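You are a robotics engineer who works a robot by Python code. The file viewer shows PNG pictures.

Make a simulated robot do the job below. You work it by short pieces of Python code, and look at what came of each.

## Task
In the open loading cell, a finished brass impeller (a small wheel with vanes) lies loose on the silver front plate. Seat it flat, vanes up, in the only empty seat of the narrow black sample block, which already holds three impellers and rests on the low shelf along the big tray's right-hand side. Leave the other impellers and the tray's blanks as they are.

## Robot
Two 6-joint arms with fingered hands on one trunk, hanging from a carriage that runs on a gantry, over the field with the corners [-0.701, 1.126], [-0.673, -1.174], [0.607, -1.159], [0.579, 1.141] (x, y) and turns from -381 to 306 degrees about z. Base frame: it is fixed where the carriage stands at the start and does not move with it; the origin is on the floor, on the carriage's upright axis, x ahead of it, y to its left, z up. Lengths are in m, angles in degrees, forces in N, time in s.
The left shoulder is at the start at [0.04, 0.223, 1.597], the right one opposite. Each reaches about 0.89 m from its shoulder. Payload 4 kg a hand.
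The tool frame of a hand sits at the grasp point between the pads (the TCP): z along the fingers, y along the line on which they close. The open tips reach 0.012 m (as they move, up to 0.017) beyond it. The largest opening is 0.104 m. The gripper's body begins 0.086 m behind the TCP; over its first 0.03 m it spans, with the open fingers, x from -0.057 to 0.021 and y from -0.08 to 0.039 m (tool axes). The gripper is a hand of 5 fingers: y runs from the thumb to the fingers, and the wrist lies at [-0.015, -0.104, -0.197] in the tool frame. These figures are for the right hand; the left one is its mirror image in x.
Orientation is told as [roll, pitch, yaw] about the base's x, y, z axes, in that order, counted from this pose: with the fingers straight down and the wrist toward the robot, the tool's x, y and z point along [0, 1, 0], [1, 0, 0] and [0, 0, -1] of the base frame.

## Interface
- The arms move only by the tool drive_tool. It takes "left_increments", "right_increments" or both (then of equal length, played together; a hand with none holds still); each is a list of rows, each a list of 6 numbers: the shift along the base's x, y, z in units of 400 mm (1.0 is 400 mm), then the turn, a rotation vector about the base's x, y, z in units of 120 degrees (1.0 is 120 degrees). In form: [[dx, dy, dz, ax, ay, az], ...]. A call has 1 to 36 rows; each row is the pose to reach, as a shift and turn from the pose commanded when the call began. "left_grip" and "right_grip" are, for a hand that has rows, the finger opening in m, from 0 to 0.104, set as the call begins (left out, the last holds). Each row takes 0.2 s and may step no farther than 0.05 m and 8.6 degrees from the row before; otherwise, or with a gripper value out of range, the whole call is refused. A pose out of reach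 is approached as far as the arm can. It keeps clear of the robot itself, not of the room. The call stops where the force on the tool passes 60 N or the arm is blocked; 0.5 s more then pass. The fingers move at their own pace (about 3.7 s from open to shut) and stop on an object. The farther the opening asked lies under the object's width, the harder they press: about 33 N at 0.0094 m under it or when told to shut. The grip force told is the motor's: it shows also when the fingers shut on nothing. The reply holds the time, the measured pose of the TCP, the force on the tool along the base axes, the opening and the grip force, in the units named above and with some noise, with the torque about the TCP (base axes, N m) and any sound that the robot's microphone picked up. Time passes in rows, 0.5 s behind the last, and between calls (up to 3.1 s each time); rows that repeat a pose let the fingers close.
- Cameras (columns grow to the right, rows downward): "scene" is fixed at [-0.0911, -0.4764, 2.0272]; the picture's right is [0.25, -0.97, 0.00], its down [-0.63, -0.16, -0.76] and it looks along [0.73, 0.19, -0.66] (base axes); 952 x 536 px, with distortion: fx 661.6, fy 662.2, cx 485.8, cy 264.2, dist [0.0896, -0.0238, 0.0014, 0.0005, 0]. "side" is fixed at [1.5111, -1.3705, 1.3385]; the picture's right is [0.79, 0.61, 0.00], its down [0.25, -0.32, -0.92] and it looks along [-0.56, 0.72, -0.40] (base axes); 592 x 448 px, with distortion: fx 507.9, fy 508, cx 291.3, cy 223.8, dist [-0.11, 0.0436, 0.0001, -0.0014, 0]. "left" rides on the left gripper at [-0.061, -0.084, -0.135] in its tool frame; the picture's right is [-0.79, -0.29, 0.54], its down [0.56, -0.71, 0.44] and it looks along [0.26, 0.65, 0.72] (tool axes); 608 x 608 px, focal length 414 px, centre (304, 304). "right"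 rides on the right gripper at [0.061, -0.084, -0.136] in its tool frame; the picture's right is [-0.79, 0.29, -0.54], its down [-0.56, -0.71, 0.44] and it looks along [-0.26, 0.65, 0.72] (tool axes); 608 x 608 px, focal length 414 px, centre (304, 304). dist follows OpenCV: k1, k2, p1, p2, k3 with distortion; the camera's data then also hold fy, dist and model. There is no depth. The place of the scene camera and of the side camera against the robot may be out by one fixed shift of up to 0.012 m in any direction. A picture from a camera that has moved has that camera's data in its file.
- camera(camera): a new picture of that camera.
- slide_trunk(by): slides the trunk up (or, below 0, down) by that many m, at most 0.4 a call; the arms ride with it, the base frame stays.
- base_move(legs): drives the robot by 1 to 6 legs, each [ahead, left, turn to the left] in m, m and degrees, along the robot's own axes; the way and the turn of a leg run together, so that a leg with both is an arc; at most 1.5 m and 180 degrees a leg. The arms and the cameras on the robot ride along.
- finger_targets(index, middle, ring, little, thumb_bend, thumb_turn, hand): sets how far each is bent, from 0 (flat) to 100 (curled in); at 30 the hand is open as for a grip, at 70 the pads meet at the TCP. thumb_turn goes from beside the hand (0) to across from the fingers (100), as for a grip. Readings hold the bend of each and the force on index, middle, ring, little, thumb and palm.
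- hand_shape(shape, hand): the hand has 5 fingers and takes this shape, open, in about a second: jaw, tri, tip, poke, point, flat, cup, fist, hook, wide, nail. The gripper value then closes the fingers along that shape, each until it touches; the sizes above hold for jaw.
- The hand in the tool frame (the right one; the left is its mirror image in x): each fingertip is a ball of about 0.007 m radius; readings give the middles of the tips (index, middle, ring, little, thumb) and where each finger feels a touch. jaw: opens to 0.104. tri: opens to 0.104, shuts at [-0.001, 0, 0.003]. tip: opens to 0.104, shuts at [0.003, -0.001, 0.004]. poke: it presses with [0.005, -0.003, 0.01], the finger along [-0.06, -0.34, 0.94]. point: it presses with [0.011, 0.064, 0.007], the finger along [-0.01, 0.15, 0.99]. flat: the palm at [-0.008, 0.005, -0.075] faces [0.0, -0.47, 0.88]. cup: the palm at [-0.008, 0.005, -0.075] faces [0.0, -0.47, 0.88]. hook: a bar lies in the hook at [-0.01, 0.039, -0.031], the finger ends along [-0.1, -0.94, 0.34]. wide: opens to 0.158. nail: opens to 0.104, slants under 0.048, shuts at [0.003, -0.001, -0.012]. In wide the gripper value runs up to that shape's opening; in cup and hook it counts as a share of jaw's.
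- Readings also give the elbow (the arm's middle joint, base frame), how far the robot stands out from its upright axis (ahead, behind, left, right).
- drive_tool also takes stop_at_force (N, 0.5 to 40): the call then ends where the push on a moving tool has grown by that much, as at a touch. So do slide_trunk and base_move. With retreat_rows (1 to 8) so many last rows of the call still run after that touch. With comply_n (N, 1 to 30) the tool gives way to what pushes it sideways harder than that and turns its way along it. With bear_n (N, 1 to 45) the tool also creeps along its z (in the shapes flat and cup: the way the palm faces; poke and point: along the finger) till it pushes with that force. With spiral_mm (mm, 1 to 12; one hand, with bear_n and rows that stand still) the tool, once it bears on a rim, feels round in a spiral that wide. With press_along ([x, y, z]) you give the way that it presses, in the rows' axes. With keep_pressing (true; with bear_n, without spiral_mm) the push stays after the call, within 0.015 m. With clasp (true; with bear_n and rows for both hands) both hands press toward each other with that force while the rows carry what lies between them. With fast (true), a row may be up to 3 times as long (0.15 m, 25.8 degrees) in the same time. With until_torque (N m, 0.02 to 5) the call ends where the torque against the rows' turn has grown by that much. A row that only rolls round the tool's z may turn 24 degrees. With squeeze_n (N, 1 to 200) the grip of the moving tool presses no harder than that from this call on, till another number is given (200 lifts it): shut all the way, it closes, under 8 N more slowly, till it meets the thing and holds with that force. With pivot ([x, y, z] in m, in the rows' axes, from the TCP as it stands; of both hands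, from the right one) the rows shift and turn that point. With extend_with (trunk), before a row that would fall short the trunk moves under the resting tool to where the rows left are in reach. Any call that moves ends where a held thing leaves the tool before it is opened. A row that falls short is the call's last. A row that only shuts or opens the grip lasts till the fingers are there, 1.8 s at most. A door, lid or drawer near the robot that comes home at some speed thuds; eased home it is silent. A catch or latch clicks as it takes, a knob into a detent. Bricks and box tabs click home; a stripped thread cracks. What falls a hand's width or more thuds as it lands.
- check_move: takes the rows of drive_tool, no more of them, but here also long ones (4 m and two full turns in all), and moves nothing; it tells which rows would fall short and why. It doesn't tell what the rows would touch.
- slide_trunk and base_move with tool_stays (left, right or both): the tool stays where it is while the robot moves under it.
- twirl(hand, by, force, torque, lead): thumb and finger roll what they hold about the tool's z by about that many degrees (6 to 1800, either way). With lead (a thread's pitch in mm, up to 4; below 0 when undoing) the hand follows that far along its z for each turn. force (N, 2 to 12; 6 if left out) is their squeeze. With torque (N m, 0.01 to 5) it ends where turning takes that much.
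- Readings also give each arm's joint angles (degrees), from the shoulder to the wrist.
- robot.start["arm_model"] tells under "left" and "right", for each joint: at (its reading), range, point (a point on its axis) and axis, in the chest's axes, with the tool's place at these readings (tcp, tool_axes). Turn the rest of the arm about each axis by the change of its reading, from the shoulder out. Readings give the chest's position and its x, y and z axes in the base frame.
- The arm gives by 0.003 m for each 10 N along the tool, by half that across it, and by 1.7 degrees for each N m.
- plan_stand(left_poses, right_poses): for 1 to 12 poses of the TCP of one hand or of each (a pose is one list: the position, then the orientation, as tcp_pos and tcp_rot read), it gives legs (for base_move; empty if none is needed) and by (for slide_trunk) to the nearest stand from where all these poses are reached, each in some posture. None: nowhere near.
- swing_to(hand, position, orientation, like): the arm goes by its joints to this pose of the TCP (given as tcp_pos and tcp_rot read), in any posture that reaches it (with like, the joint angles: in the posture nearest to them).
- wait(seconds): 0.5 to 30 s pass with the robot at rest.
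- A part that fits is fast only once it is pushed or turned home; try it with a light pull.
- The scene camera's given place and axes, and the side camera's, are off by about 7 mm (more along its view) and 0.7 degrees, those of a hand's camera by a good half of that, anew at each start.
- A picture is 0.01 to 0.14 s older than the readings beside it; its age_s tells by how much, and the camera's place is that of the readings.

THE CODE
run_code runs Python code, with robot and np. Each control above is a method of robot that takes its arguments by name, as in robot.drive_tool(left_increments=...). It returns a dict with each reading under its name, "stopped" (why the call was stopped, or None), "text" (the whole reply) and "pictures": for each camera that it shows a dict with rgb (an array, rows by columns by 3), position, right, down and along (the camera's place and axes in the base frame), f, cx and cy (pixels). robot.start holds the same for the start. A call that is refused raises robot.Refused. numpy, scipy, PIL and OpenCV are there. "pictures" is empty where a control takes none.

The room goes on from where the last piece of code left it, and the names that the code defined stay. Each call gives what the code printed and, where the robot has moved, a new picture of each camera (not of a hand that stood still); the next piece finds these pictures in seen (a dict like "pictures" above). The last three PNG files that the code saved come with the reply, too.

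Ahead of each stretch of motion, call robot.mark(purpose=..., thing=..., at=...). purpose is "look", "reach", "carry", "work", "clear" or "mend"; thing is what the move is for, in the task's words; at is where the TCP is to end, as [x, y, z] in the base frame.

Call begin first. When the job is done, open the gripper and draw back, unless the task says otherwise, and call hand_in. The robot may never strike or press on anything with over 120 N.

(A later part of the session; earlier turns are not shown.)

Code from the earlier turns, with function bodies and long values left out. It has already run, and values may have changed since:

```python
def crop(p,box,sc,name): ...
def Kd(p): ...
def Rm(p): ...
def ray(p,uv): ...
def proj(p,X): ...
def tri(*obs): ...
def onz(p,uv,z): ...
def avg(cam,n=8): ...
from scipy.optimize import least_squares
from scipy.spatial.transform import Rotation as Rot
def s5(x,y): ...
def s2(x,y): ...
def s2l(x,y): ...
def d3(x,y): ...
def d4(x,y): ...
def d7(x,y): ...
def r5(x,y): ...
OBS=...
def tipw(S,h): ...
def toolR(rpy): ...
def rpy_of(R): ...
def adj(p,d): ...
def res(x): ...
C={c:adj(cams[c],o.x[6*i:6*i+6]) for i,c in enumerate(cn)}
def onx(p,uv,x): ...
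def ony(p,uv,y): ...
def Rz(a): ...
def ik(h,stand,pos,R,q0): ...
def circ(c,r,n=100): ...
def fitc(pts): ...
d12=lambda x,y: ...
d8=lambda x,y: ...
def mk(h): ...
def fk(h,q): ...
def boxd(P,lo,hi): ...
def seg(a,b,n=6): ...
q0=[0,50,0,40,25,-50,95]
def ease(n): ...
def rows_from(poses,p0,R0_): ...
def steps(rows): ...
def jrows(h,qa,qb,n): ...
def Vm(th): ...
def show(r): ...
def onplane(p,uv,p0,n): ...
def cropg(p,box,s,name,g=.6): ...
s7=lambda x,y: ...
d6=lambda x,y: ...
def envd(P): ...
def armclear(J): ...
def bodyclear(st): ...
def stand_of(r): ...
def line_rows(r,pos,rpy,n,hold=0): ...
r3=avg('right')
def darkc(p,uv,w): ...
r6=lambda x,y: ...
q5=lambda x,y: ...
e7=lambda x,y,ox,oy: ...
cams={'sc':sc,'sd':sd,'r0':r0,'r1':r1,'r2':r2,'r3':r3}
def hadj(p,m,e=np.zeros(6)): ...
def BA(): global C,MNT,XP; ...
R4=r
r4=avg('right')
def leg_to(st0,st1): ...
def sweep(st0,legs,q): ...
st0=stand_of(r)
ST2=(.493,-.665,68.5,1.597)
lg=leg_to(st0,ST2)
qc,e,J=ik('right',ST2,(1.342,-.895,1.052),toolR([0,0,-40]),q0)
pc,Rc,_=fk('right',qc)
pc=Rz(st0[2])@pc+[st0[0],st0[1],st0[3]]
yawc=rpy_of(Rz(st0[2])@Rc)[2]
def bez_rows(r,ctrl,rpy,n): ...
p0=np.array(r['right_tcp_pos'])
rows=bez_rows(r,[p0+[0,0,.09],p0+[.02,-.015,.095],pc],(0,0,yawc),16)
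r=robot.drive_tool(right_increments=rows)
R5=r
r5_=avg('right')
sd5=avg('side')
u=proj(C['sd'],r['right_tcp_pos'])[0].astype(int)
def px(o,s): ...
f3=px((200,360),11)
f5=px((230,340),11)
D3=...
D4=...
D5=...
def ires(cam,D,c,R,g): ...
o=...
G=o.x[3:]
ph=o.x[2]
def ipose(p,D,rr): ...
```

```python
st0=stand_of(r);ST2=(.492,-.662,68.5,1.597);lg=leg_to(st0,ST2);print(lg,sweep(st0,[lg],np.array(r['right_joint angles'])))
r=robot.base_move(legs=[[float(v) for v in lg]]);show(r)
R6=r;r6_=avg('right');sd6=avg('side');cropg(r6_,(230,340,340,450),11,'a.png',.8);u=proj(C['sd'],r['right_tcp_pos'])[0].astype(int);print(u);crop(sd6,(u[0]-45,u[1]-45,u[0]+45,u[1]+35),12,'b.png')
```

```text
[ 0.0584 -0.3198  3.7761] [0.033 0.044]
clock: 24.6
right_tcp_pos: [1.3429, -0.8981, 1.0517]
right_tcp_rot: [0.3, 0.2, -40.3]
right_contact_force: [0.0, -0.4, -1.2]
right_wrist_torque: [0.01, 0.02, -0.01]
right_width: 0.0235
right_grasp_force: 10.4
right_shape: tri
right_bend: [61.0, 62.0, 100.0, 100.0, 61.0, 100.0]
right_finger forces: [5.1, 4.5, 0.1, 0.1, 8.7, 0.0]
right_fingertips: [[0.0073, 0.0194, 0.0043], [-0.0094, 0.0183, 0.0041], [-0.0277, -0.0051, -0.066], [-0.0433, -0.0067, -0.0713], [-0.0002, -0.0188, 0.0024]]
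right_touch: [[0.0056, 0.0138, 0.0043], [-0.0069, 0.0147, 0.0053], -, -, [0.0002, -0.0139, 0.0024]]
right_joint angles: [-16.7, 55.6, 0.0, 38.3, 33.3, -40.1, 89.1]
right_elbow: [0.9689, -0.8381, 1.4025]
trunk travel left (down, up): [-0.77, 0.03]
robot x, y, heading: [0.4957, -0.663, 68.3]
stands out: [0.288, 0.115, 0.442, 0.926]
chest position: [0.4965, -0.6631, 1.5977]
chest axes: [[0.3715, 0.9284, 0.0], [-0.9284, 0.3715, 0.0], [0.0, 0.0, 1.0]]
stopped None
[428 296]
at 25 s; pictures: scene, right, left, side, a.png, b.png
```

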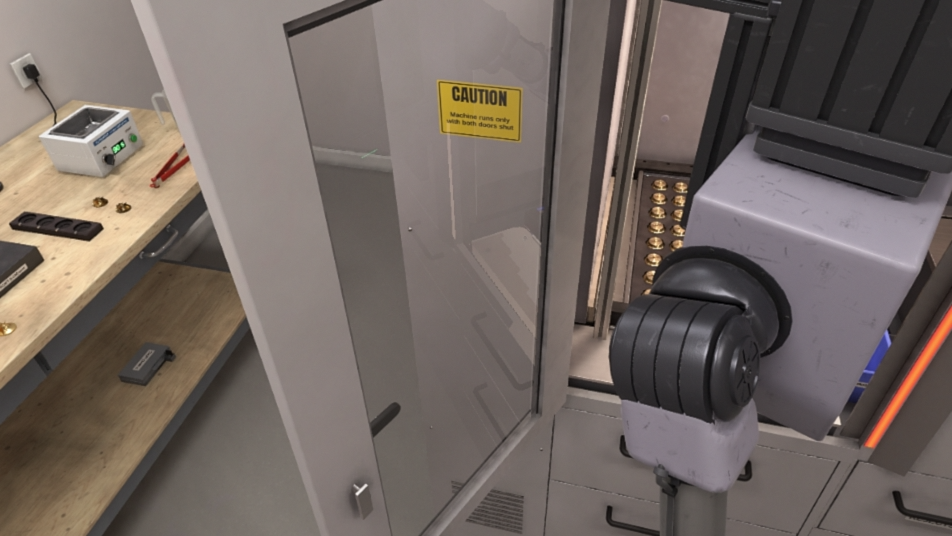

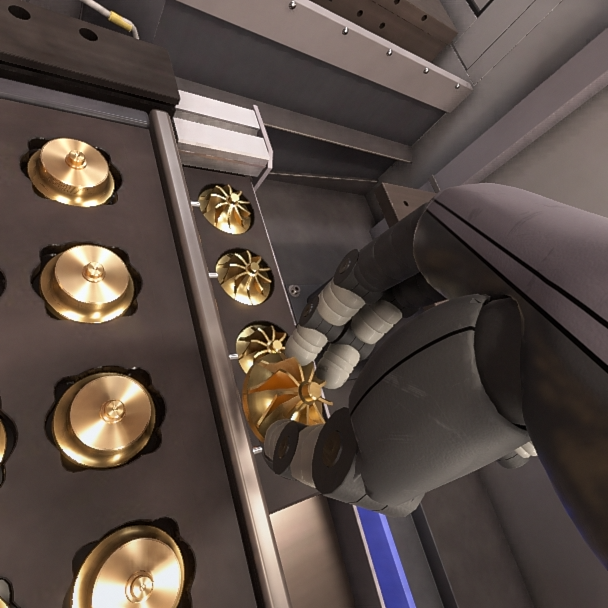

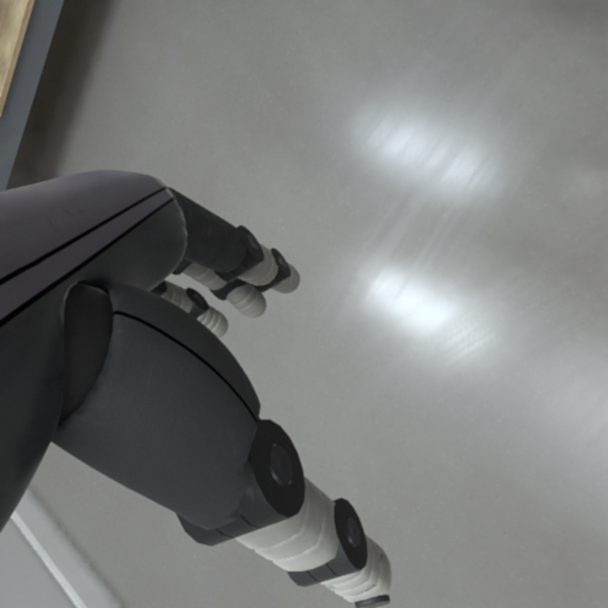

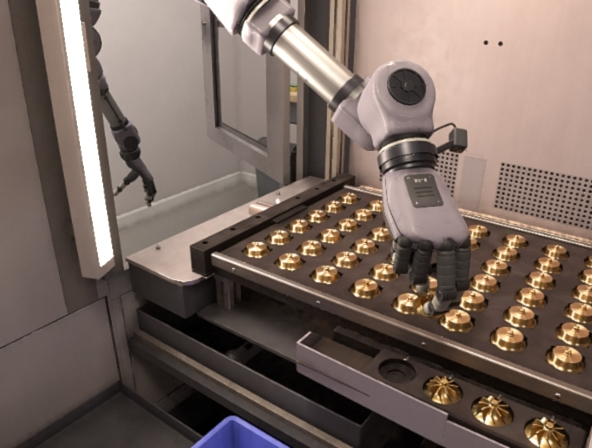

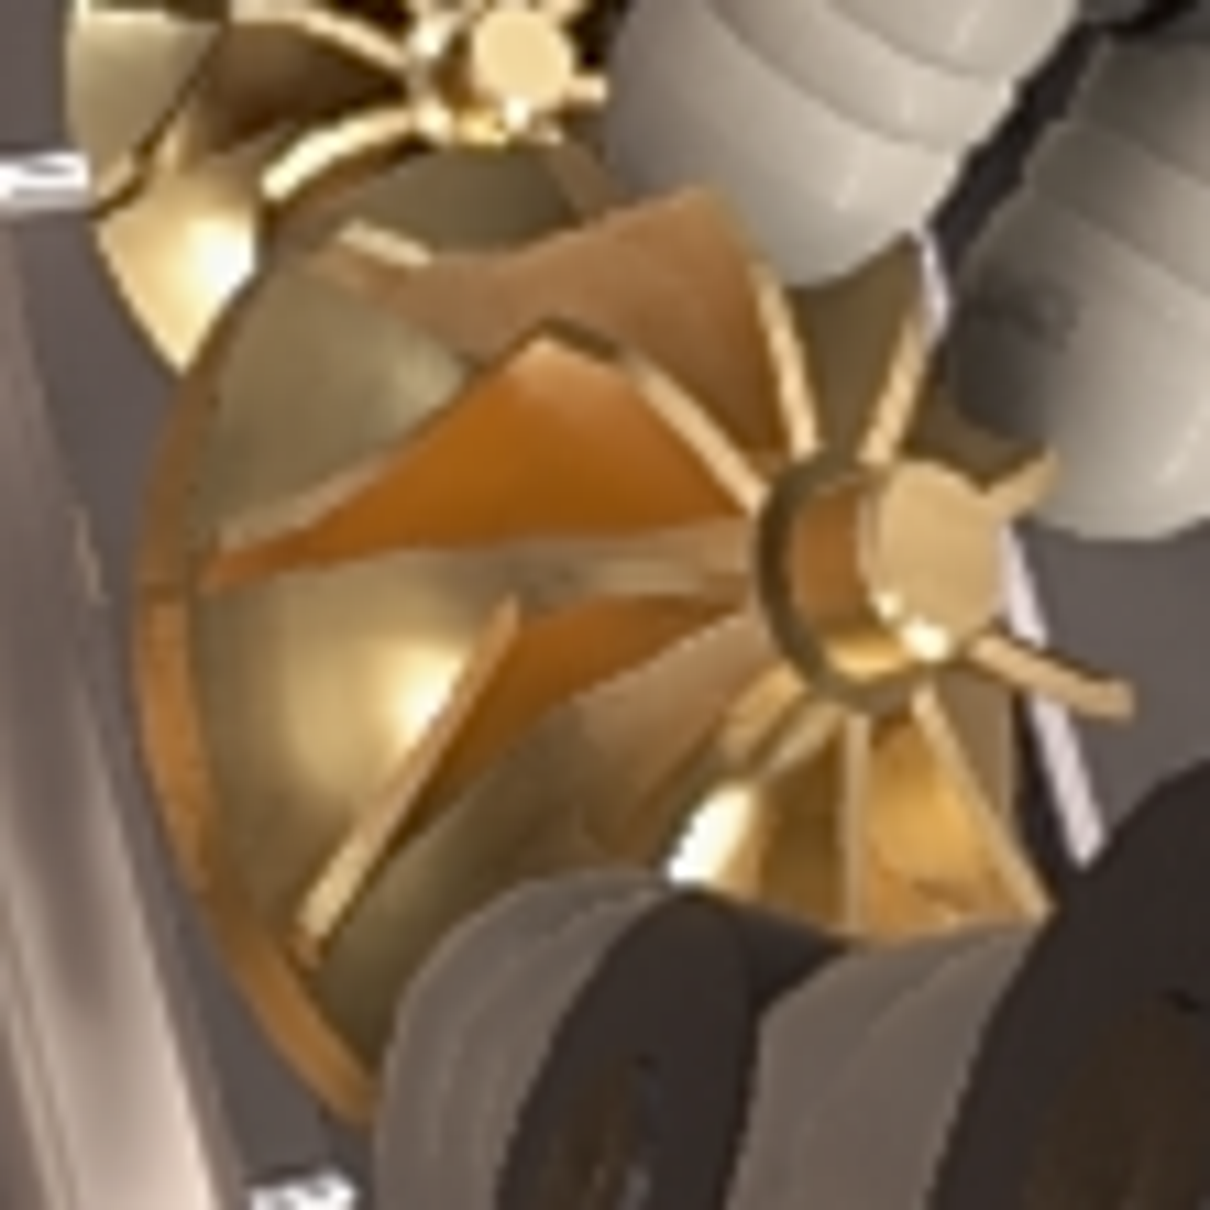

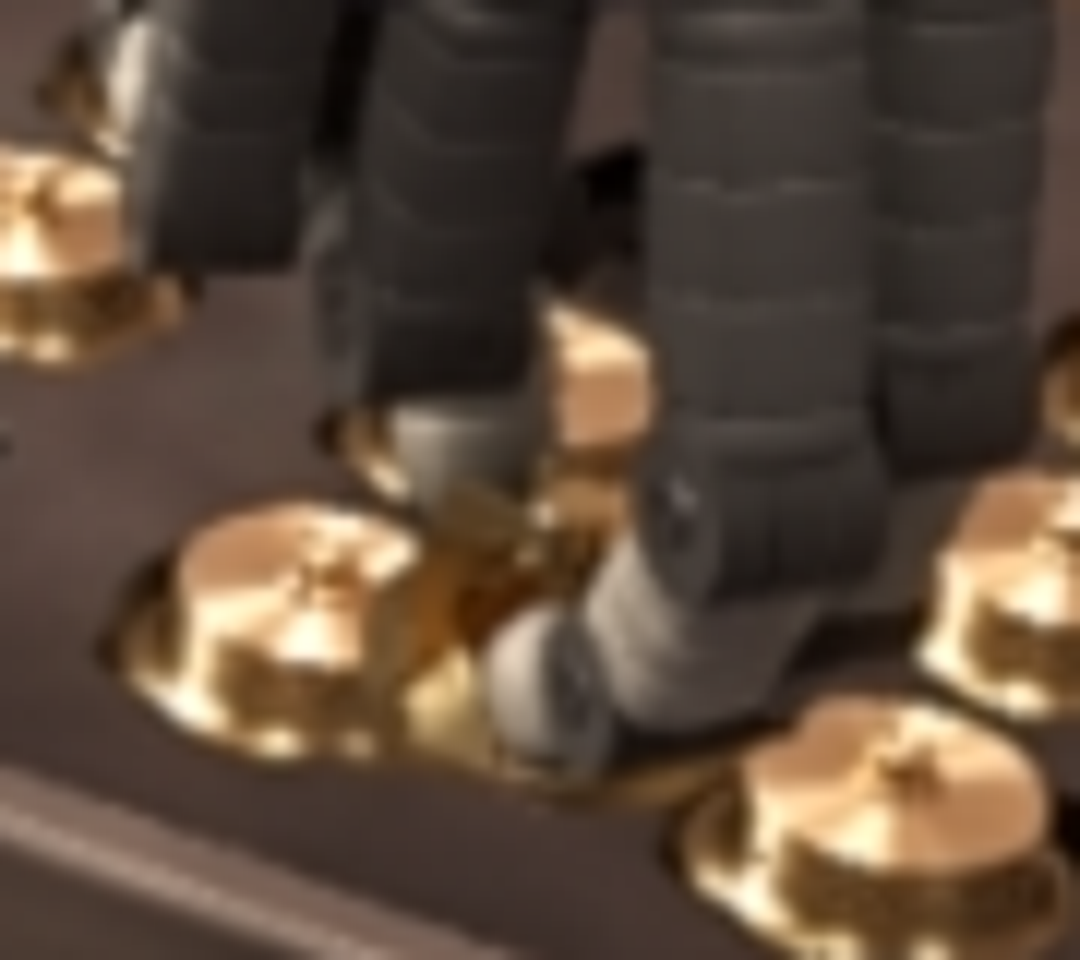

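```python
D6=dict(f=f5,top={0:(546,325),1:(512,583),5:(1131,700),6:(1055,462),7:(917,235),8:(698,190)},bot={0:(205,588),1:(312,968),8:(315,252)},nose=(935,543),
 rt=[(195,520),(190,620),(203,730),(230,850),(275,945),(220,410),(258,305),(400,180),(1015,720),(1013,800)],rb=[(133,640),(145,760),(190,895),(250,1010),(320,1090),(147,490),(177,400)])
cb,nb=ipose(r6_,D6,R6)
cropg(r6_,(180,170,300,320),9,'a.png',.8);cropg(r6_,(210,310,340,520),7,'b.png',.8);cropg(r5_,(150,0,250,110),10,'c.png',.6)
```

```text
base [ 1.3442 -0.8954  1.034 ] axis [-0.0404 -0.1643  0.9856] tilt 9.739603472455254 tool [ 0.0028 -0.0007  0.0178] [-0.1462  0.072  -0.9866] rms 0.8735007612466602
at 25 s; pictures: a.png, b.png, c.png
```

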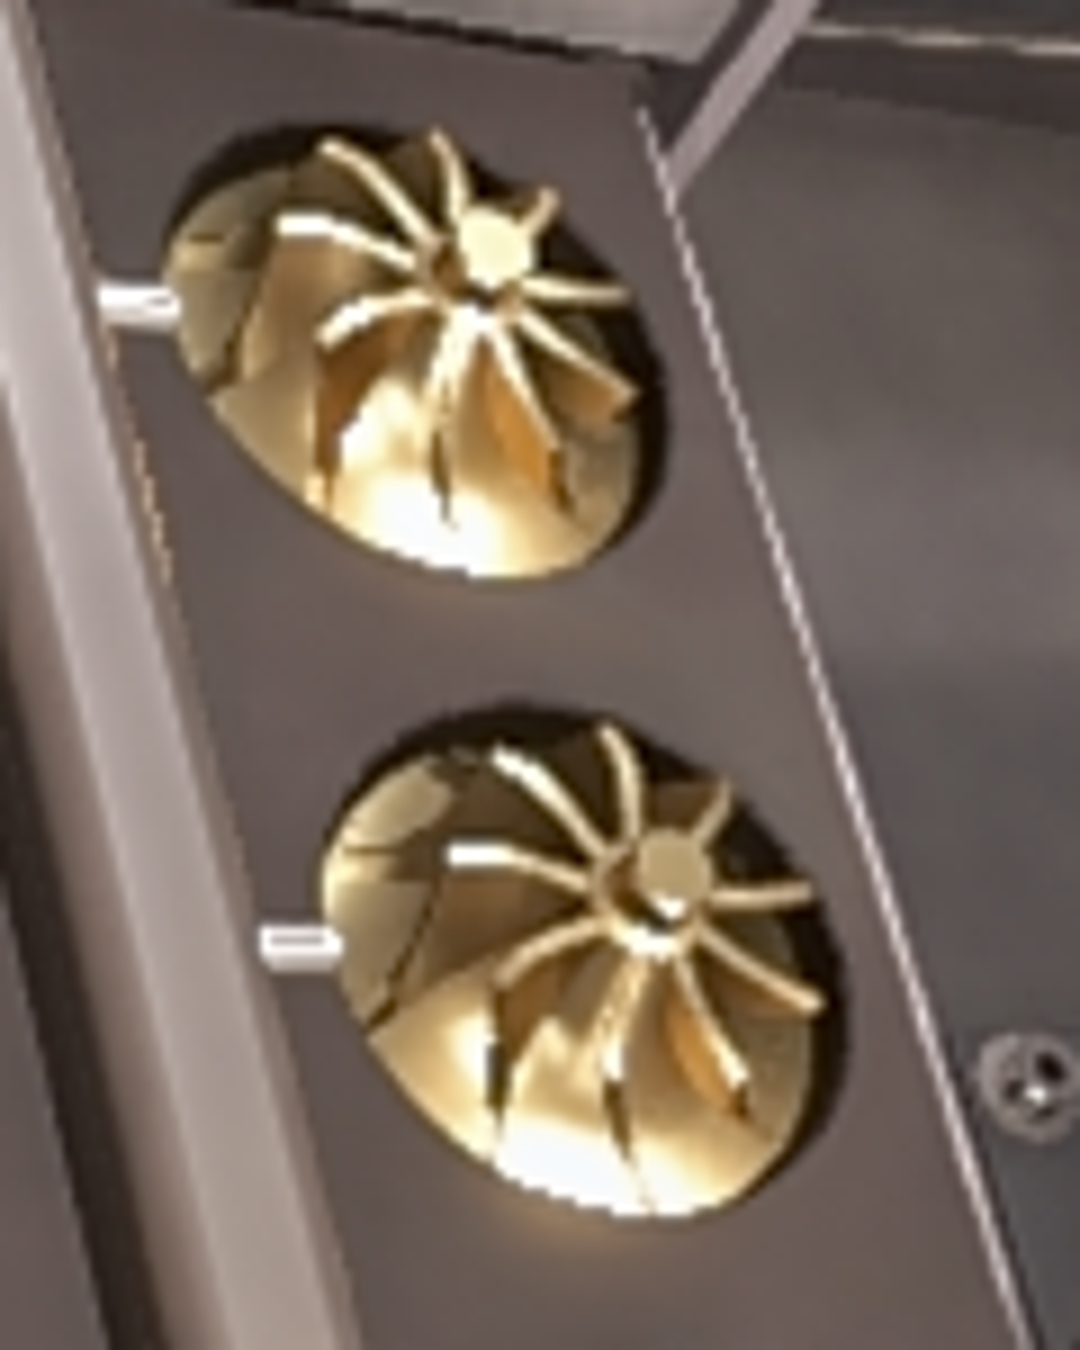

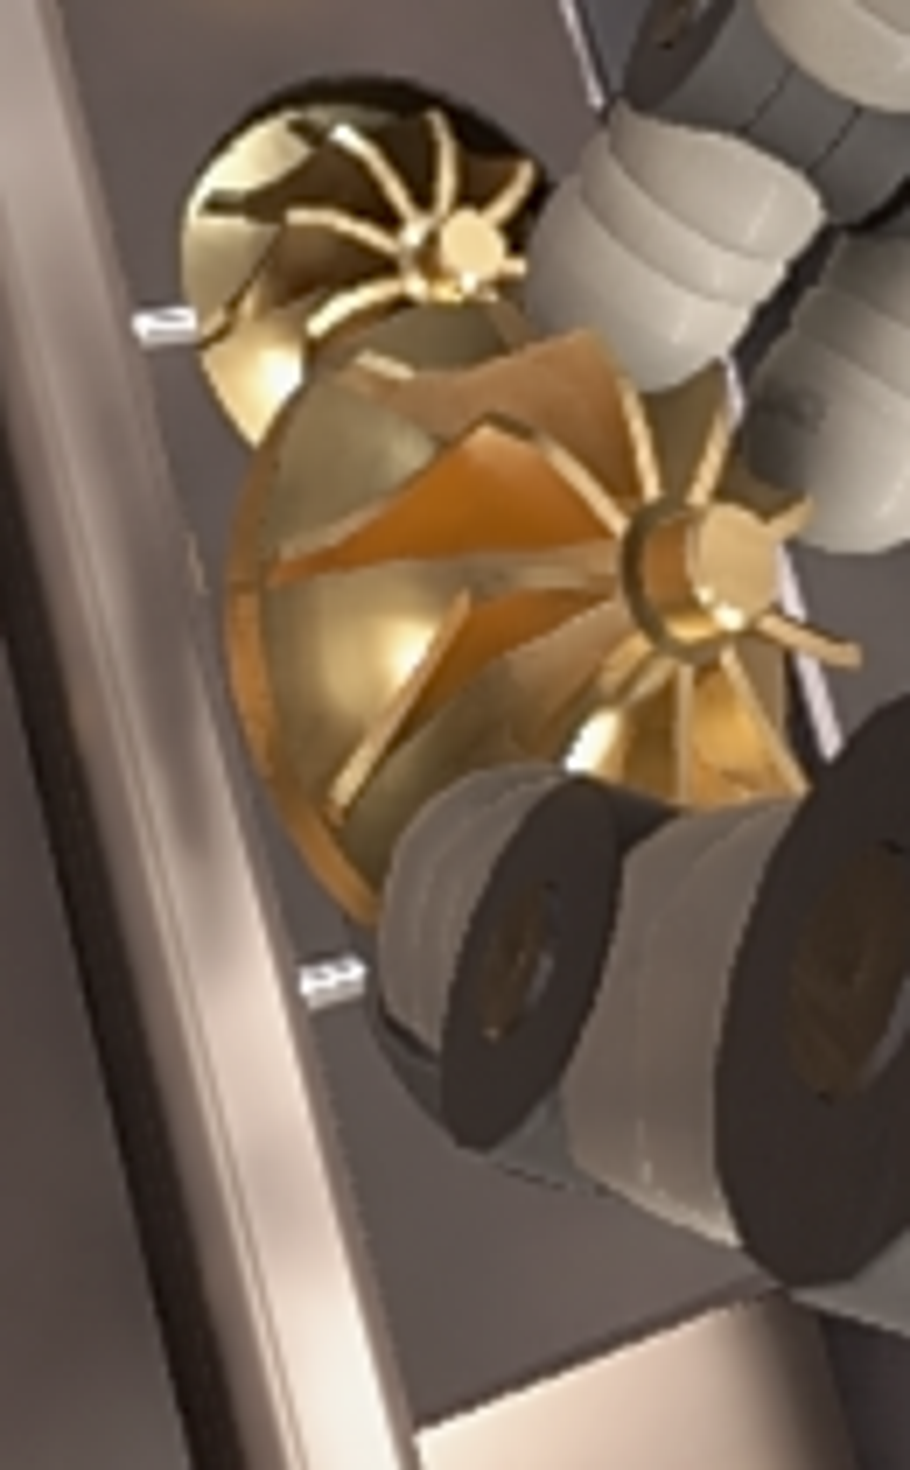

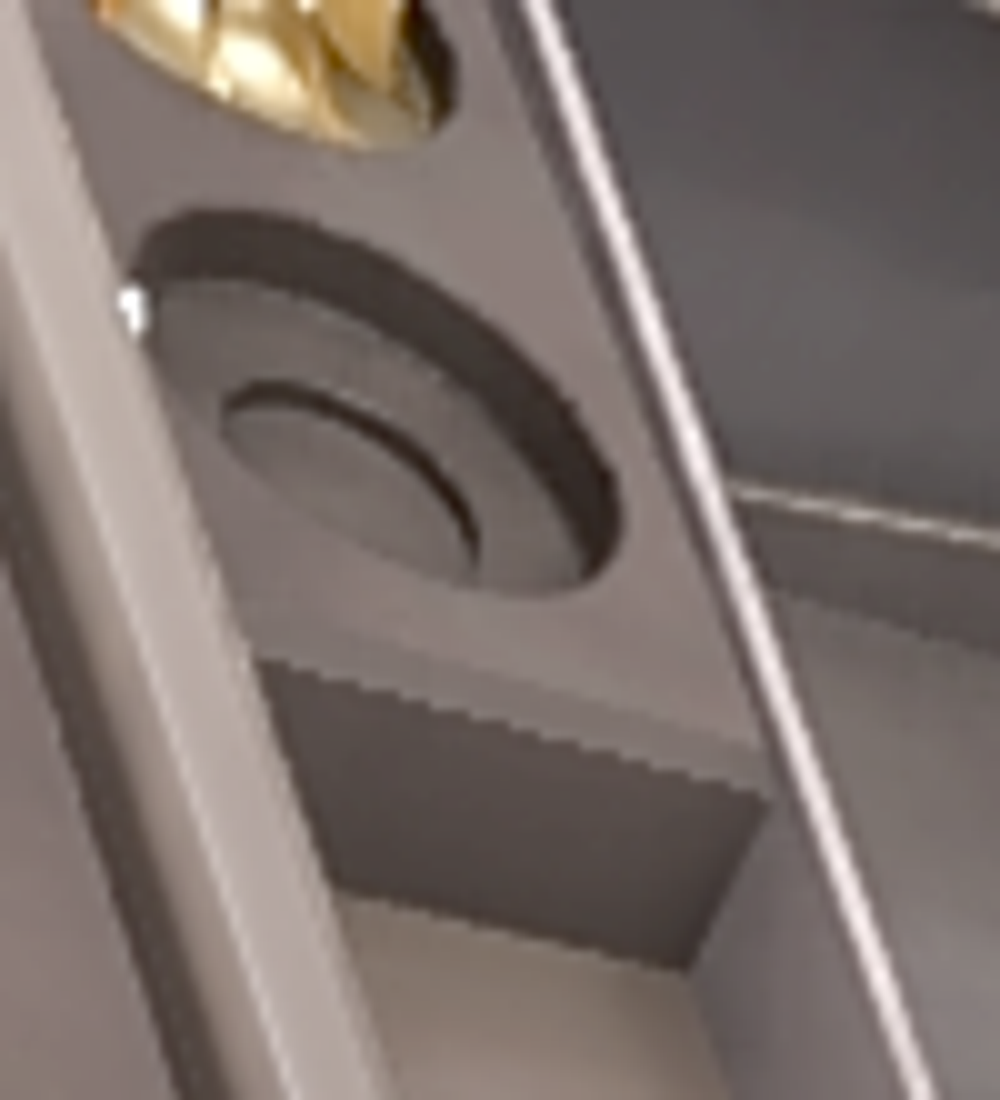

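```python
a9=px((180,170),9);b7=px((210,310),7);c10=px((150,0),10);s12=px((383,251),12)
cams['r5']=r5_;cams['r6']=r6_
OBS['n4']={'r6':a9(497,245),'sd':d12(1024,472)};OBS['n3']={'r6':a9(675,865),'sd':d12(357,198)};OBS['n2']={'r6':b7(474,240),'sd':d8(677,326)}
OBS['seat']['r5']=c10(378,402)
OBS['shelfc']['r5']=np.array([258.5,156.]);OBS['h2']['r5']=darkc(r5_,(174,542),20);OBS['screwRB']['r5']=np.array([246,561.])
BA()
print('held nose',tri((C['r6'],f5(935,543)),(C['sd'],s12(590,502))),'model',np.array(R6['right_tcp_pos'])+toolR(R6['right_tcp_rot'])@(cb+nb*G[5]))
zb=np.mean([XP[k][2] for k in('n2','n3','n4')])-.014;print(zb)
for z in(zb-.001,zb,zb+.001):
  print(z)
  print(' s4 r6',fitc([onz(C['r6'],a9(*u),z) for u in[(162,240),(200,160),(310,122),(430,135),(610,265),(665,400),(635,520),(520,580),(400,555),(290,490),(205,390)]]))
  print(' s3 r6',fitc([onz(C['r6'],a9(*u),z) for u in[(322,880),(370,765),(500,703),(620,720),(790,855),(847,1020),(800,1160),(680,1218),(560,1195),(440,1120),(360,1015)]]))
  print(' s2 r6',fitc([onz(C['r6'],b7(*u),z) for u in[(182,250),(215,150),(280,92),(360,73),(460,100),(545,170),(215,385),(250,440)]]))
  print(' s3 sd',fitc([onz(C['sd'],d12(*u),z) for u in [(72,270),(110,185),(200,138),(540,270),(588,365),(550,460),(400,503),(250,478),(130,395)]]))
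  print(' s1 sd',fitc([onz(C['sd'],d8(*u),z) for u in [(145,228),(190,168),(270,148),(350,160),(420,205),(453,265),(415,325),(330,345),(240,328),(170,280)]]))
  print(' pins',[onz(C['r6'],u,z) for u in(a9(178,305),a9(340,945),b7(195,322),b7(364,972))])
print('rail',[onz(C['r6'],u,.993) for u in(b7(60,20),b7(415,1440))])
```

```text
39.58269897951172
[[-0.0144  0.0021  0.0073  0.0075  0.004  -0.008 ]
 [-0.     -0.0015  0.013   0.001  -0.0037 -0.0032]
 [-0.0016 -0.0017  0.0048 -0.0043 -0.0055 -0.0009]
 [ 0.0001 -0.0001  0.0002  0.0003  0.0001 -0.001 ]
 [ 0.     -0.      0.     -0.     -0.0001 -0.0002]
 [-0.0005  0.0002 -0.0007  0.0022  0.0002 -0.0007]
 [ 0.0007  0.0003 -0.      0.0004 -0.0013  0.0012]
 [-0.0002 -0.0002  0.0002 -0.0016  0.0014  0.0004]
 [ 0.0001  0.0001  0.0001 -0.     -0.0006  0.0004]]
seat [ 1.332  -0.9384  0.97  ]
screw [ 0.8328 -0.8766  0.9495]
pc [ 0.8136 -0.9323  0.9447]
h1 [ 0.9732 -0.8896  1.0055]
h2 [ 0.9727 -0.8259  1.0053]
h3 [ 0.9715 -0.7617  1.0055]
h4 [ 0.9694 -0.6443  1.0055]
h5 [ 0.9687 -0.5798  1.0054]
h6 [ 0.9673 -0.5147  1.0055]
screwL [ 0.828  -0.5278  0.9494]
screwLB [ 0.9383 -0.5269  0.9496]
shelfc [ 1.2104 -0.9665  0.9713]
e1 [ 1.2934 -0.6716  0.9939]
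e2 [ 1.294  -0.7273  0.9938]
doorin [ 0.6681 -0.3796  0.9768]
screwRB [ 0.943  -0.8756  0.9498]
barc1 [ 0.9605 -0.9098  1.0048]
barc2 [ 0.9932 -0.9111  1.0045]
n4 [ 1.4965 -0.9369  0.9826]
n3 [ 1.4415 -0.937   0.9825]
n2 [ 1.3869 -0.9374  0.9823]
sd [-0.7531 -0.3783]
sd [-0.8929 -0.1158]
sd [-0.0961  0.3322]
sd [-0.2194 -0.3352]
sd [ 0.4837 -0.281 ]
r3 [-1.0176 -1.6542]
r3 [-2.2661  0.6029]
held nose (array([ 1.3438, -0.8965,  1.057 ]), [np.float64(0.000634430197966617), np.float64(0.0006344301979667081)]) model [ 1.3434 -0.8988  1.0539]
0.9684526536845962
0.9674526536845962
 s4 r6 (array([ 1.4984, -0.938 ]), np.float64(0.021991026989795198), np.float64(0.0003607365988156541))
 s3 r6 (array([ 1.4426, -0.9384]), np.float64(0.021851537208451854), np.float64(0.0002616201949424569))
 s2 r6 (array([ 1.3871, -0.9387]), np.float64(0.021987908965732487), np.float64(8.6677903643669e-05))
 s3 sd (array([ 1.441 , -0.9355]), np.float64(0.02192422189159438), np.float64(0.0003458476403687344))
 s1 sd (array([ 1.3308, -0.9357]), np.float64(0.02144927157061696), np.float64(0.0003246904366533074))
 pins [array([ 1.4991, -0.9172,  0.9675]), array([ 1.443 , -0.9173,  0.9675]), array([ 1.3871, -0.9172,  0.9675]), array([ 1.3316, -0.9177,  0.9675])]
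0.9684526536845962
 s4 r6 (array([ 1.4976, -0.9374]), np.float64(0.021889590758971074), np.float64(0.0003590726582945995))
 s3 r6 (array([ 1.442 , -0.9377]), np.float64(0.021750744390904065), np.float64(0.00026041344063785224))
 s2 r6 (array([ 1.3868, -0.938 ]), np.float64(0.021886487117137803), np.float64(8.627809149086179e-05))
 s3 sd (array([ 1.4412, -0.9366]), np.float64(0.02186713090680741), np.float64(0.00034494704820731034))
 s1 sd (array([ 1.3313, -0.9369]), np.float64(0.02139341736322763), np.float64(0.00032384493815045825))
 pins [array([ 1.4983, -0.9166,  0.9685]), array([ 1.4424, -0.9168,  0.9685]), array([ 1.3868, -0.9166,  0.9685]), array([ 1.3315, -0.9172,  0.9685])]
0.9694526536845962
 s4 r6 (array([ 1.4968, -0.9367]), np.float64(0.02178815452814353), np.float64(0.00035740871777377827))
 s3 r6 (array([ 1.4415, -0.9371]), np.float64(0.021649951573237125), np.float64(0.00025920668633335235))
 s2 r6 (array([ 1.3865, -0.9374]), np.float64(0.021785065268585396), np.float64(8.587827933816507e-05))
 s3 sd (array([ 1.4414, -0.9377]), np.float64(0.021810039921961868), np.float64(0.00034404645604572265))
 s1 sd (array([ 1.3318, -0.938 ]), np.float64(0.02133756315576385), np.float64(0.0003229994396476347))
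 pins [array([ 1.4975, -0.9161,  0.9695]), array([ 1.4418, -0.9162,  0.9695]), array([ 1.3865, -0.9161,  0.9695]), array([ 1.3315, -0.9166,  0.9695])]
rail [array([ 1.4051, -0.8981,  0.993 ]), array([ 1.3009, -0.8988,  0.993 ])]
at 25 s; pictures: none, as the robot has not moved
```

```python
SEAT=np.array([1.3315,-.9377,.9625]);cb=np.array([.0032,-.0013,.0168])
def level(nb,yaw):
    Ra=toolR([0,0,yaw]);n=Ra@nb;ax=np.cross(n,[0,0,1]);return Rot.from_rotvec(ax/np.linalg.norm(ax)*np.arccos(n[2])).as_matrix()@Ra
st=stand_of(r)
for yaw in(-40,-34,-28):
  Rl=level(nb,yaw);print(yaw,rpy_of(Rl),SEAT-Rl@cb)
  for dz,dt in((.072,0),(.0,-.058)):
    q,e,J=ik('right',st[:3]+(st[3]+dt,),SEAT+[0,0,dz]-Rl@cb,Rl,q0);print('  ',q.round(),round(e,1),armclear(J))
```

```text
-40 [ -8.4308  -4.1312 -39.6954] [ 1.3311 -0.9383  0.9796]
   [-13.  54.   0.  32.  25. -43.  86.] 0.0 (0.08, 'pillar', 10)
   [  0.  51.   0.  15.  20. -36.  79.] 1.5 (0.099, 'tray', 21)
-34 [ -8.4308  -4.1312 -33.6954] [ 1.3312 -0.9383  0.9796]
   [-20.  54.   0.  37.  26. -39.  86.] 0.0 (0.059, 'pillar', 10)
   [-11.  52.   0.  27.  23. -35.  80.] 0.0 (0.088, 'pillar', 10)
-28 [ -8.4308  -4.1312 -27.6954] [ 1.3312 -0.9384  0.9796]
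   [-25.  55.   0.  40.  26. -35.  86.] 0.0 (0.045, 'pillar', 10)
   [-17.  52.   0.  32.  24. -32.  80.] 0.0 (0.065, 'pillar', 10)
at 25 s; pictures: none, as the robot has not moved
```

```python
Rl=level(nb,-33);pf=SEAT-Rl@cb
robot.mark(purpose='carry',thing='brass impeller',at=[float(v) for v in pf])
r=robot.drive_tool(right_increments=line_rows(r,(pf[0],pf[1],1.052),rpy_of(Rl),7));print(r['right_tcp_pos'],r['right_tcp_rot'],r['stopped'],r['right_width'])
if r['stopped'] is None and np.linalg.norm(np.array(r['right_tcp_pos'][:2])-pf[:2])<.005:
    r=robot.slide_trunk(by=-.057,stop_at_force=6)
show(r)
R7=r;r7=avg('right');sd7=avg('side');cropg(r7,(230,340,340,450),11,'a.png',.8);cropg(sd7,(355,315,445,395),12,'b.png',.7);cropg(r7,(170,270,400,520),5,'c.png',.7)
```

```text
[1.3306, -0.9372, 1.0523] [-8.2, -4.3, -32.5] None 0.0235
clock: 30.4
right_tcp_pos: [1.3315, -0.938, 0.996]
right_tcp_rot: [-8.2, -4.3, -32.5]
right_contact_force: [-0.9, 0.5, -0.5]
right_wrist_torque: [-0.03, -0.03, -0.02]
right_width: 0.0235
right_grasp_force: 9.9
right_shape: tri
right_bend: [61.0, 62.0, 100.0, 100.0, 61.0, 100.0]
right_finger forces: [5.2, 4.4, 0.0, 0.0, 8.7, 0.0]
right_fingertips: [[0.0073, 0.0194, 0.0043], [-0.0094, 0.0183, 0.0041], [-0.0277, -0.0051, -0.066], [-0.0433, -0.0067, -0.0713], [-0.0002, -0.0188, 0.0024]]
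right_touch: [[0.0051, 0.0149, 0.0038], [-0.0063, 0.0149, 0.0045], -, -, [-0.0005, -0.0141, 0.0029]]
right_joint angles: [-20.7, 54.5, 0.0, 37.8, 26.0, -38.3, 86.2]
right_elbow: [0.9642, -0.8511, 1.3438]
trunk travel left (down, up): [-0.713, 0.087]
robot x, y, heading: [0.4962, -0.6632, 68.3]
stands out: [0.288, 0.112, 0.443, 0.932]
chest position: [0.4968, -0.6645, 1.5414]
chest axes: [[0.3715, 0.9284, 0.0], [-0.9284, 0.3715, 0.0], [0.0001, 0.0, 1.0]]
stopped None
at 30 s; pictures: scene, right, left, side, a.png, b.png, c.png
```

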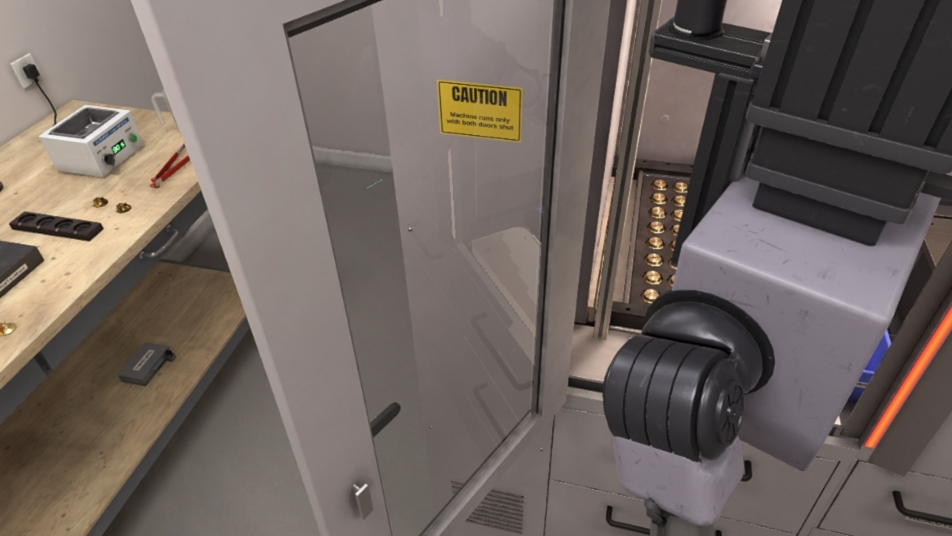

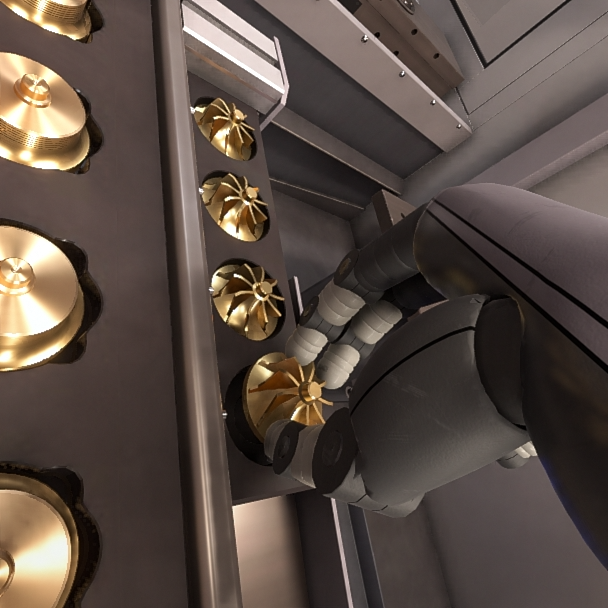

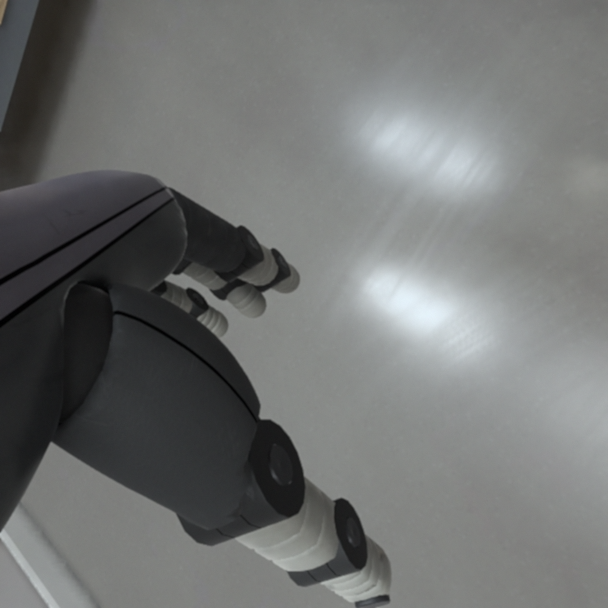

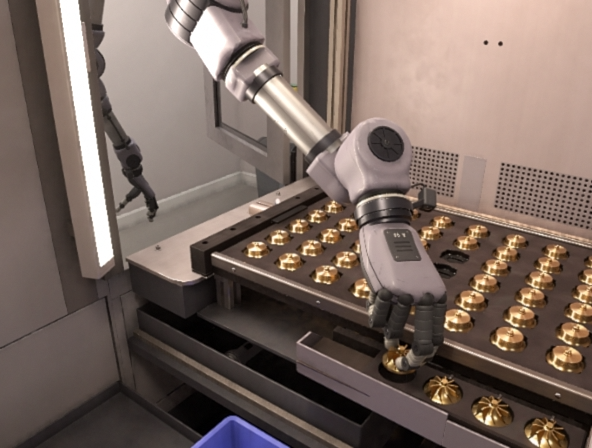

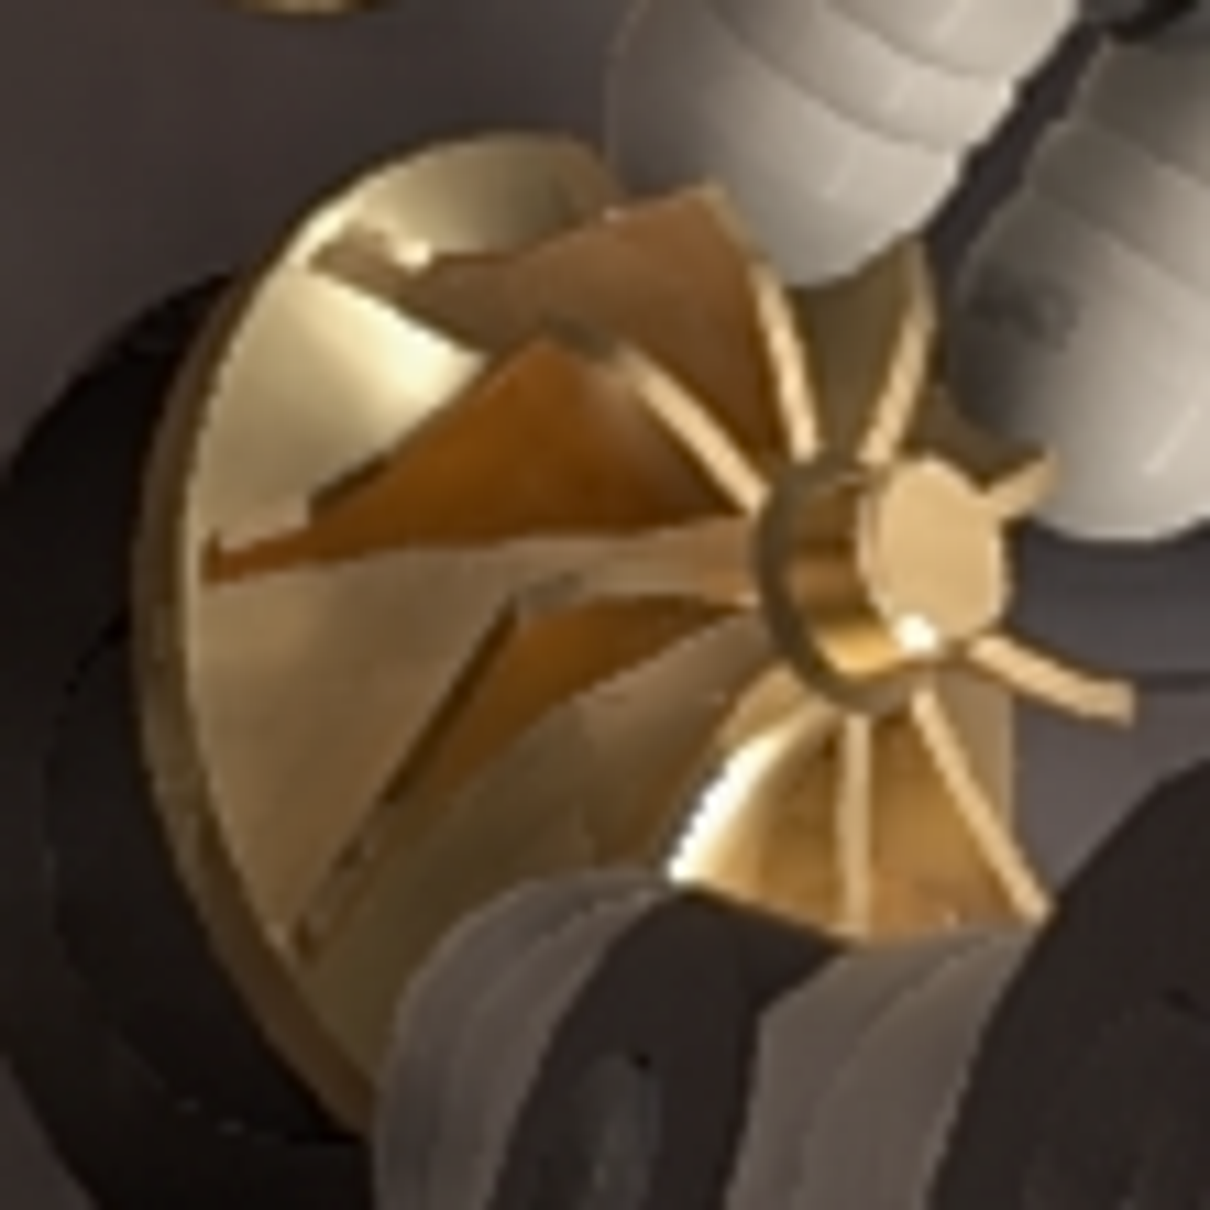

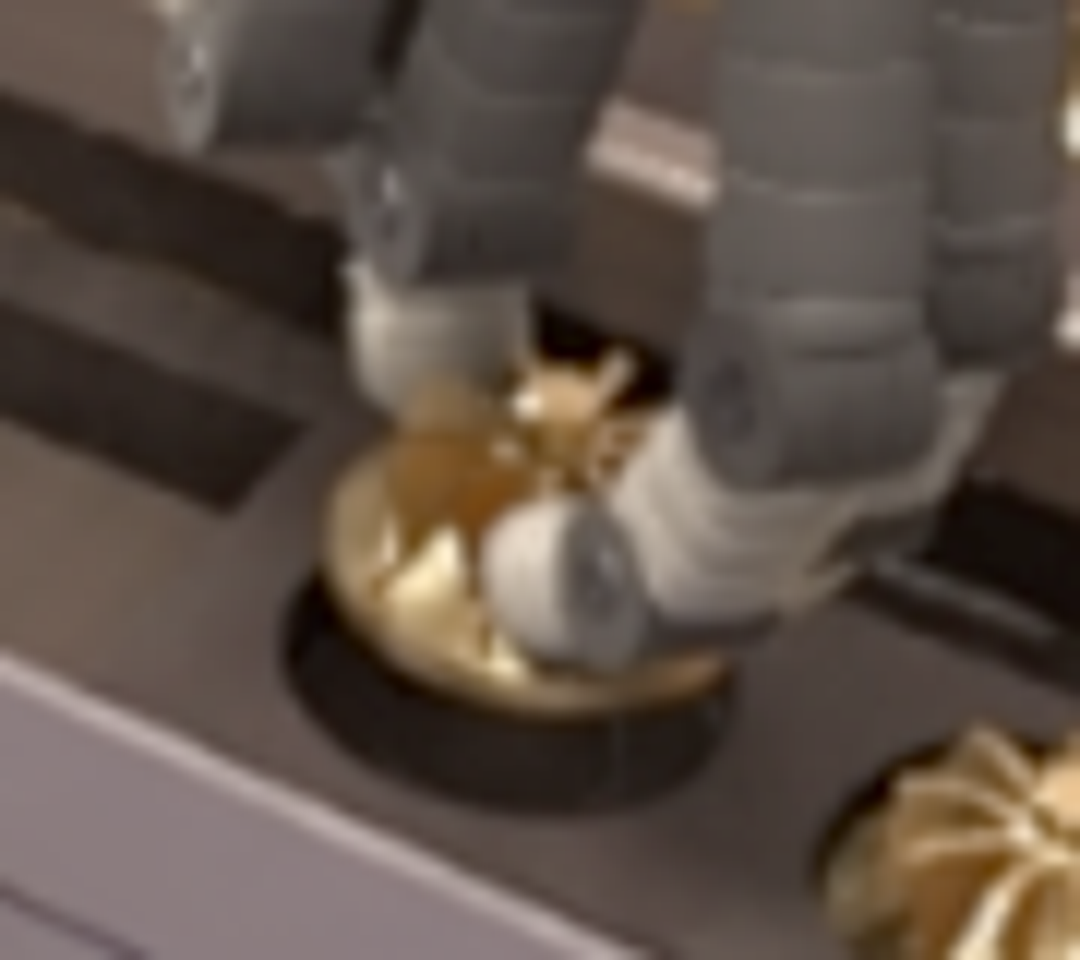

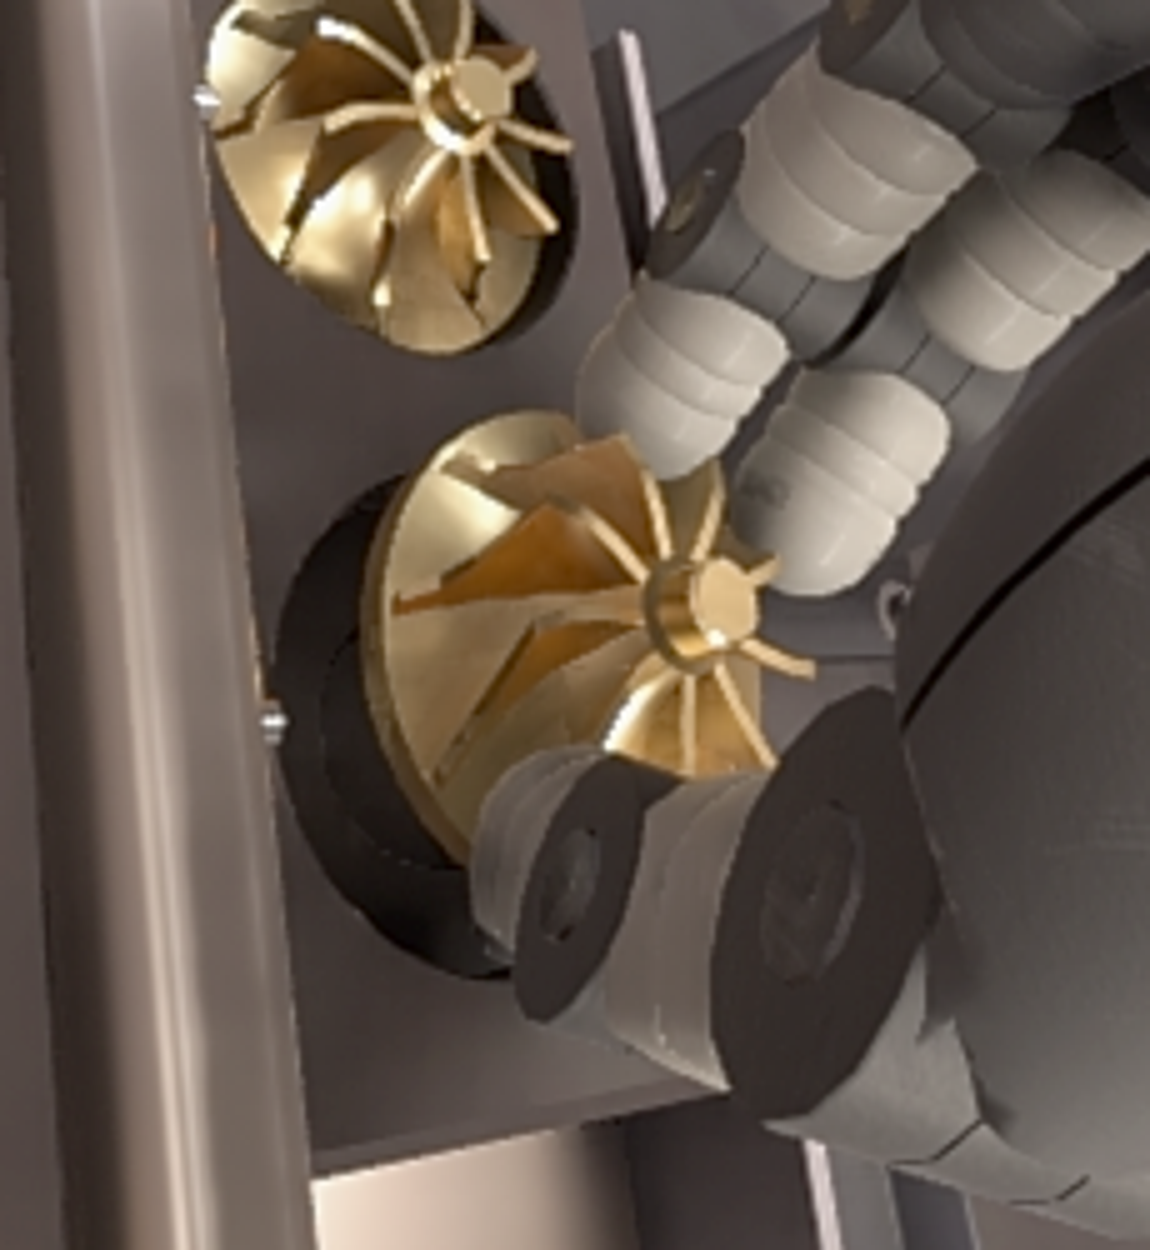

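```python
c5=px((170,270),5);t12=px((355,315),12);H=hadj(r7,MNT)
print('n2',tri((H,c5(484,88)),(C['sd'],d8(677,326))))
print('held nose',tri((H,f5(936,545)),(C['sd'],t12(563,392))))
sh=[(400,477),(340,520),(295,585),(273,670),(290,790),(340,885),(410,950),(490,978)];ss=[(285,650),(310,710),(400,780),(530,812),(650,795),(720,740),(742,680),(300,590)]
def cres(c,Rr,obs): return [(np.linalg.norm(onz(cam,uv,c[2]+dz)[:2]-c[:2])-Rr)*1000 for cam,uv,dz in obs]
o=least_squares(lambda x:cres(x[:3],x[3],[(H,c5(*u),0) for u in sh]+[(C['sd'],t12(*u),0) for u in ss]+[(C['sd'],d8(*u),0) for u in[(145,228),(190,168),(270,148),(350,160),(420,205),(453,265)]]),[1.3315,-.9377,.969,.0217],x_scale=.001);print('seat',o.x,np.std(o.fun));seat7=o.x[:3]
D7=dict(D6);D7['rt']=[(188,520),(186,620),(200,730),(235,850),(280,945),(212,410),(255,305),(400,172),(520,130),(1013,720),(1013,800)]
def f(x):
    R=Rot.from_rotvec(x[3:]).as_matrix()@Rz(np.degrees(ph));c=x[:3];o=list(ires(H,D7,c,R,G))+list((proj(C['sd'],c+R[:,2]*G[5])[0]-t12(563,392))*3)
    for u in[(325,560),(360,625),(450,690),(560,716),(660,703),(720,675)]:o.append((np.linalg.norm(onplane(C['sd'],t12(*u),c,R[:,2])-c)-G[6])/.0003)
    return o
o=least_squares(f,[1.3315,-.9377,.979,0,0,0],x_scale=[.001]*3+[.05]*3);print('imp',o.x[:3],Rot.from_rotvec(o.x[3:]).as_matrix()[:,2],np.std(o.fun));imp7=o.x[:3]
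print('offset',seat7-imp7)
```

```text
n2 (array([ 1.386 , -0.9368,  0.9815]), [np.float64(0.0005612218754602944), np.float64(0.000561221875460077)])
held nose (array([ 1.3326, -0.9359,  1.0008]), [np.float64(0.00027717256632150603), np.float64(0.0002771725663216896)])
seat [ 1.3313 -0.9371  0.969   0.0212] 0.3630612868945331
imp [ 1.3326 -0.9363  0.9806] [ 0.0053 -0.0235  0.9997] 1.2125810591635535
offset [-0.0013 -0.0008 -0.0116]
at 30 s; pictures: none, as the robot has not moved
```

```python
goal=np.array(R7['right_tcp_pos'])+np.r_[(seat7-imp7)[:2],-.0100]
r=robot.drive_tool(right_increments=line_rows(r,goal,r['right_tcp_rot'],5),stop_at_force=3);show(r);print(goal)
R8=r;r8=avg('right');sd8=avg('side');cropg(sd8,(355,315,445,395),12,'b.png',.7);cropg(r8,(170,270,400,520),5,'c.png',.7)
```

```text
clock: 31.8
right_tcp_pos: [1.3302, -0.9379, 0.9855]
right_tcp_rot: [-8.2, -4.2, -32.5]
right_contact_force: [0.2, -0.4, -1.1]
right_wrist_torque: [0.0, 0.03, -0.03]
right_width: 0.0236
right_grasp_force: 9.9
right_shape: tri
right_bend: [62.0, 62.0, 100.0, 100.0, 62.0, 100.0]
right_finger forces: [5.0, 4.5, 0.1, 0.0, 8.8, 0.0]
right_fingertips: [[0.0075, 0.0189, 0.004], [-0.0106, 0.0181, 0.0036], [-0.0277, -0.0051, -0.066], [-0.0433, -0.0067, -0.0713], [0.0008, -0.0193, 0.0032]]
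right_touch: [[0.0054, 0.0156, 0.0039], [-0.0071, 0.0148, 0.0057], -, -, [0.0002, -0.0142, 0.0031]]
right_joint angles: [-16.9, 53.1, 0.0, 33.4, 24.6, -36.6, 83.7]
right_elbow: [0.9642, -0.8393, 1.3318]
right joints allow a turn about the tool's z of: [10.0, -30.0]
trunk travel left (down, up): [-0.713, 0.087]
robot x, y, heading: [0.4962, -0.6631, 68.3]
stands out: [0.288, 0.116, 0.443, 0.931]
chest position: [0.4952, -0.6626, 1.5393]
chest axes: [[0.3715, 0.9284, 0.0001], [-0.9284, 0.3715, 0.0002], [0.0001, -0.0002, 1.0]]
stopped None
[ 1.3302 -0.9388  0.986 ]
at 32 s; pictures: scene, right, side, b.png, c.png
```

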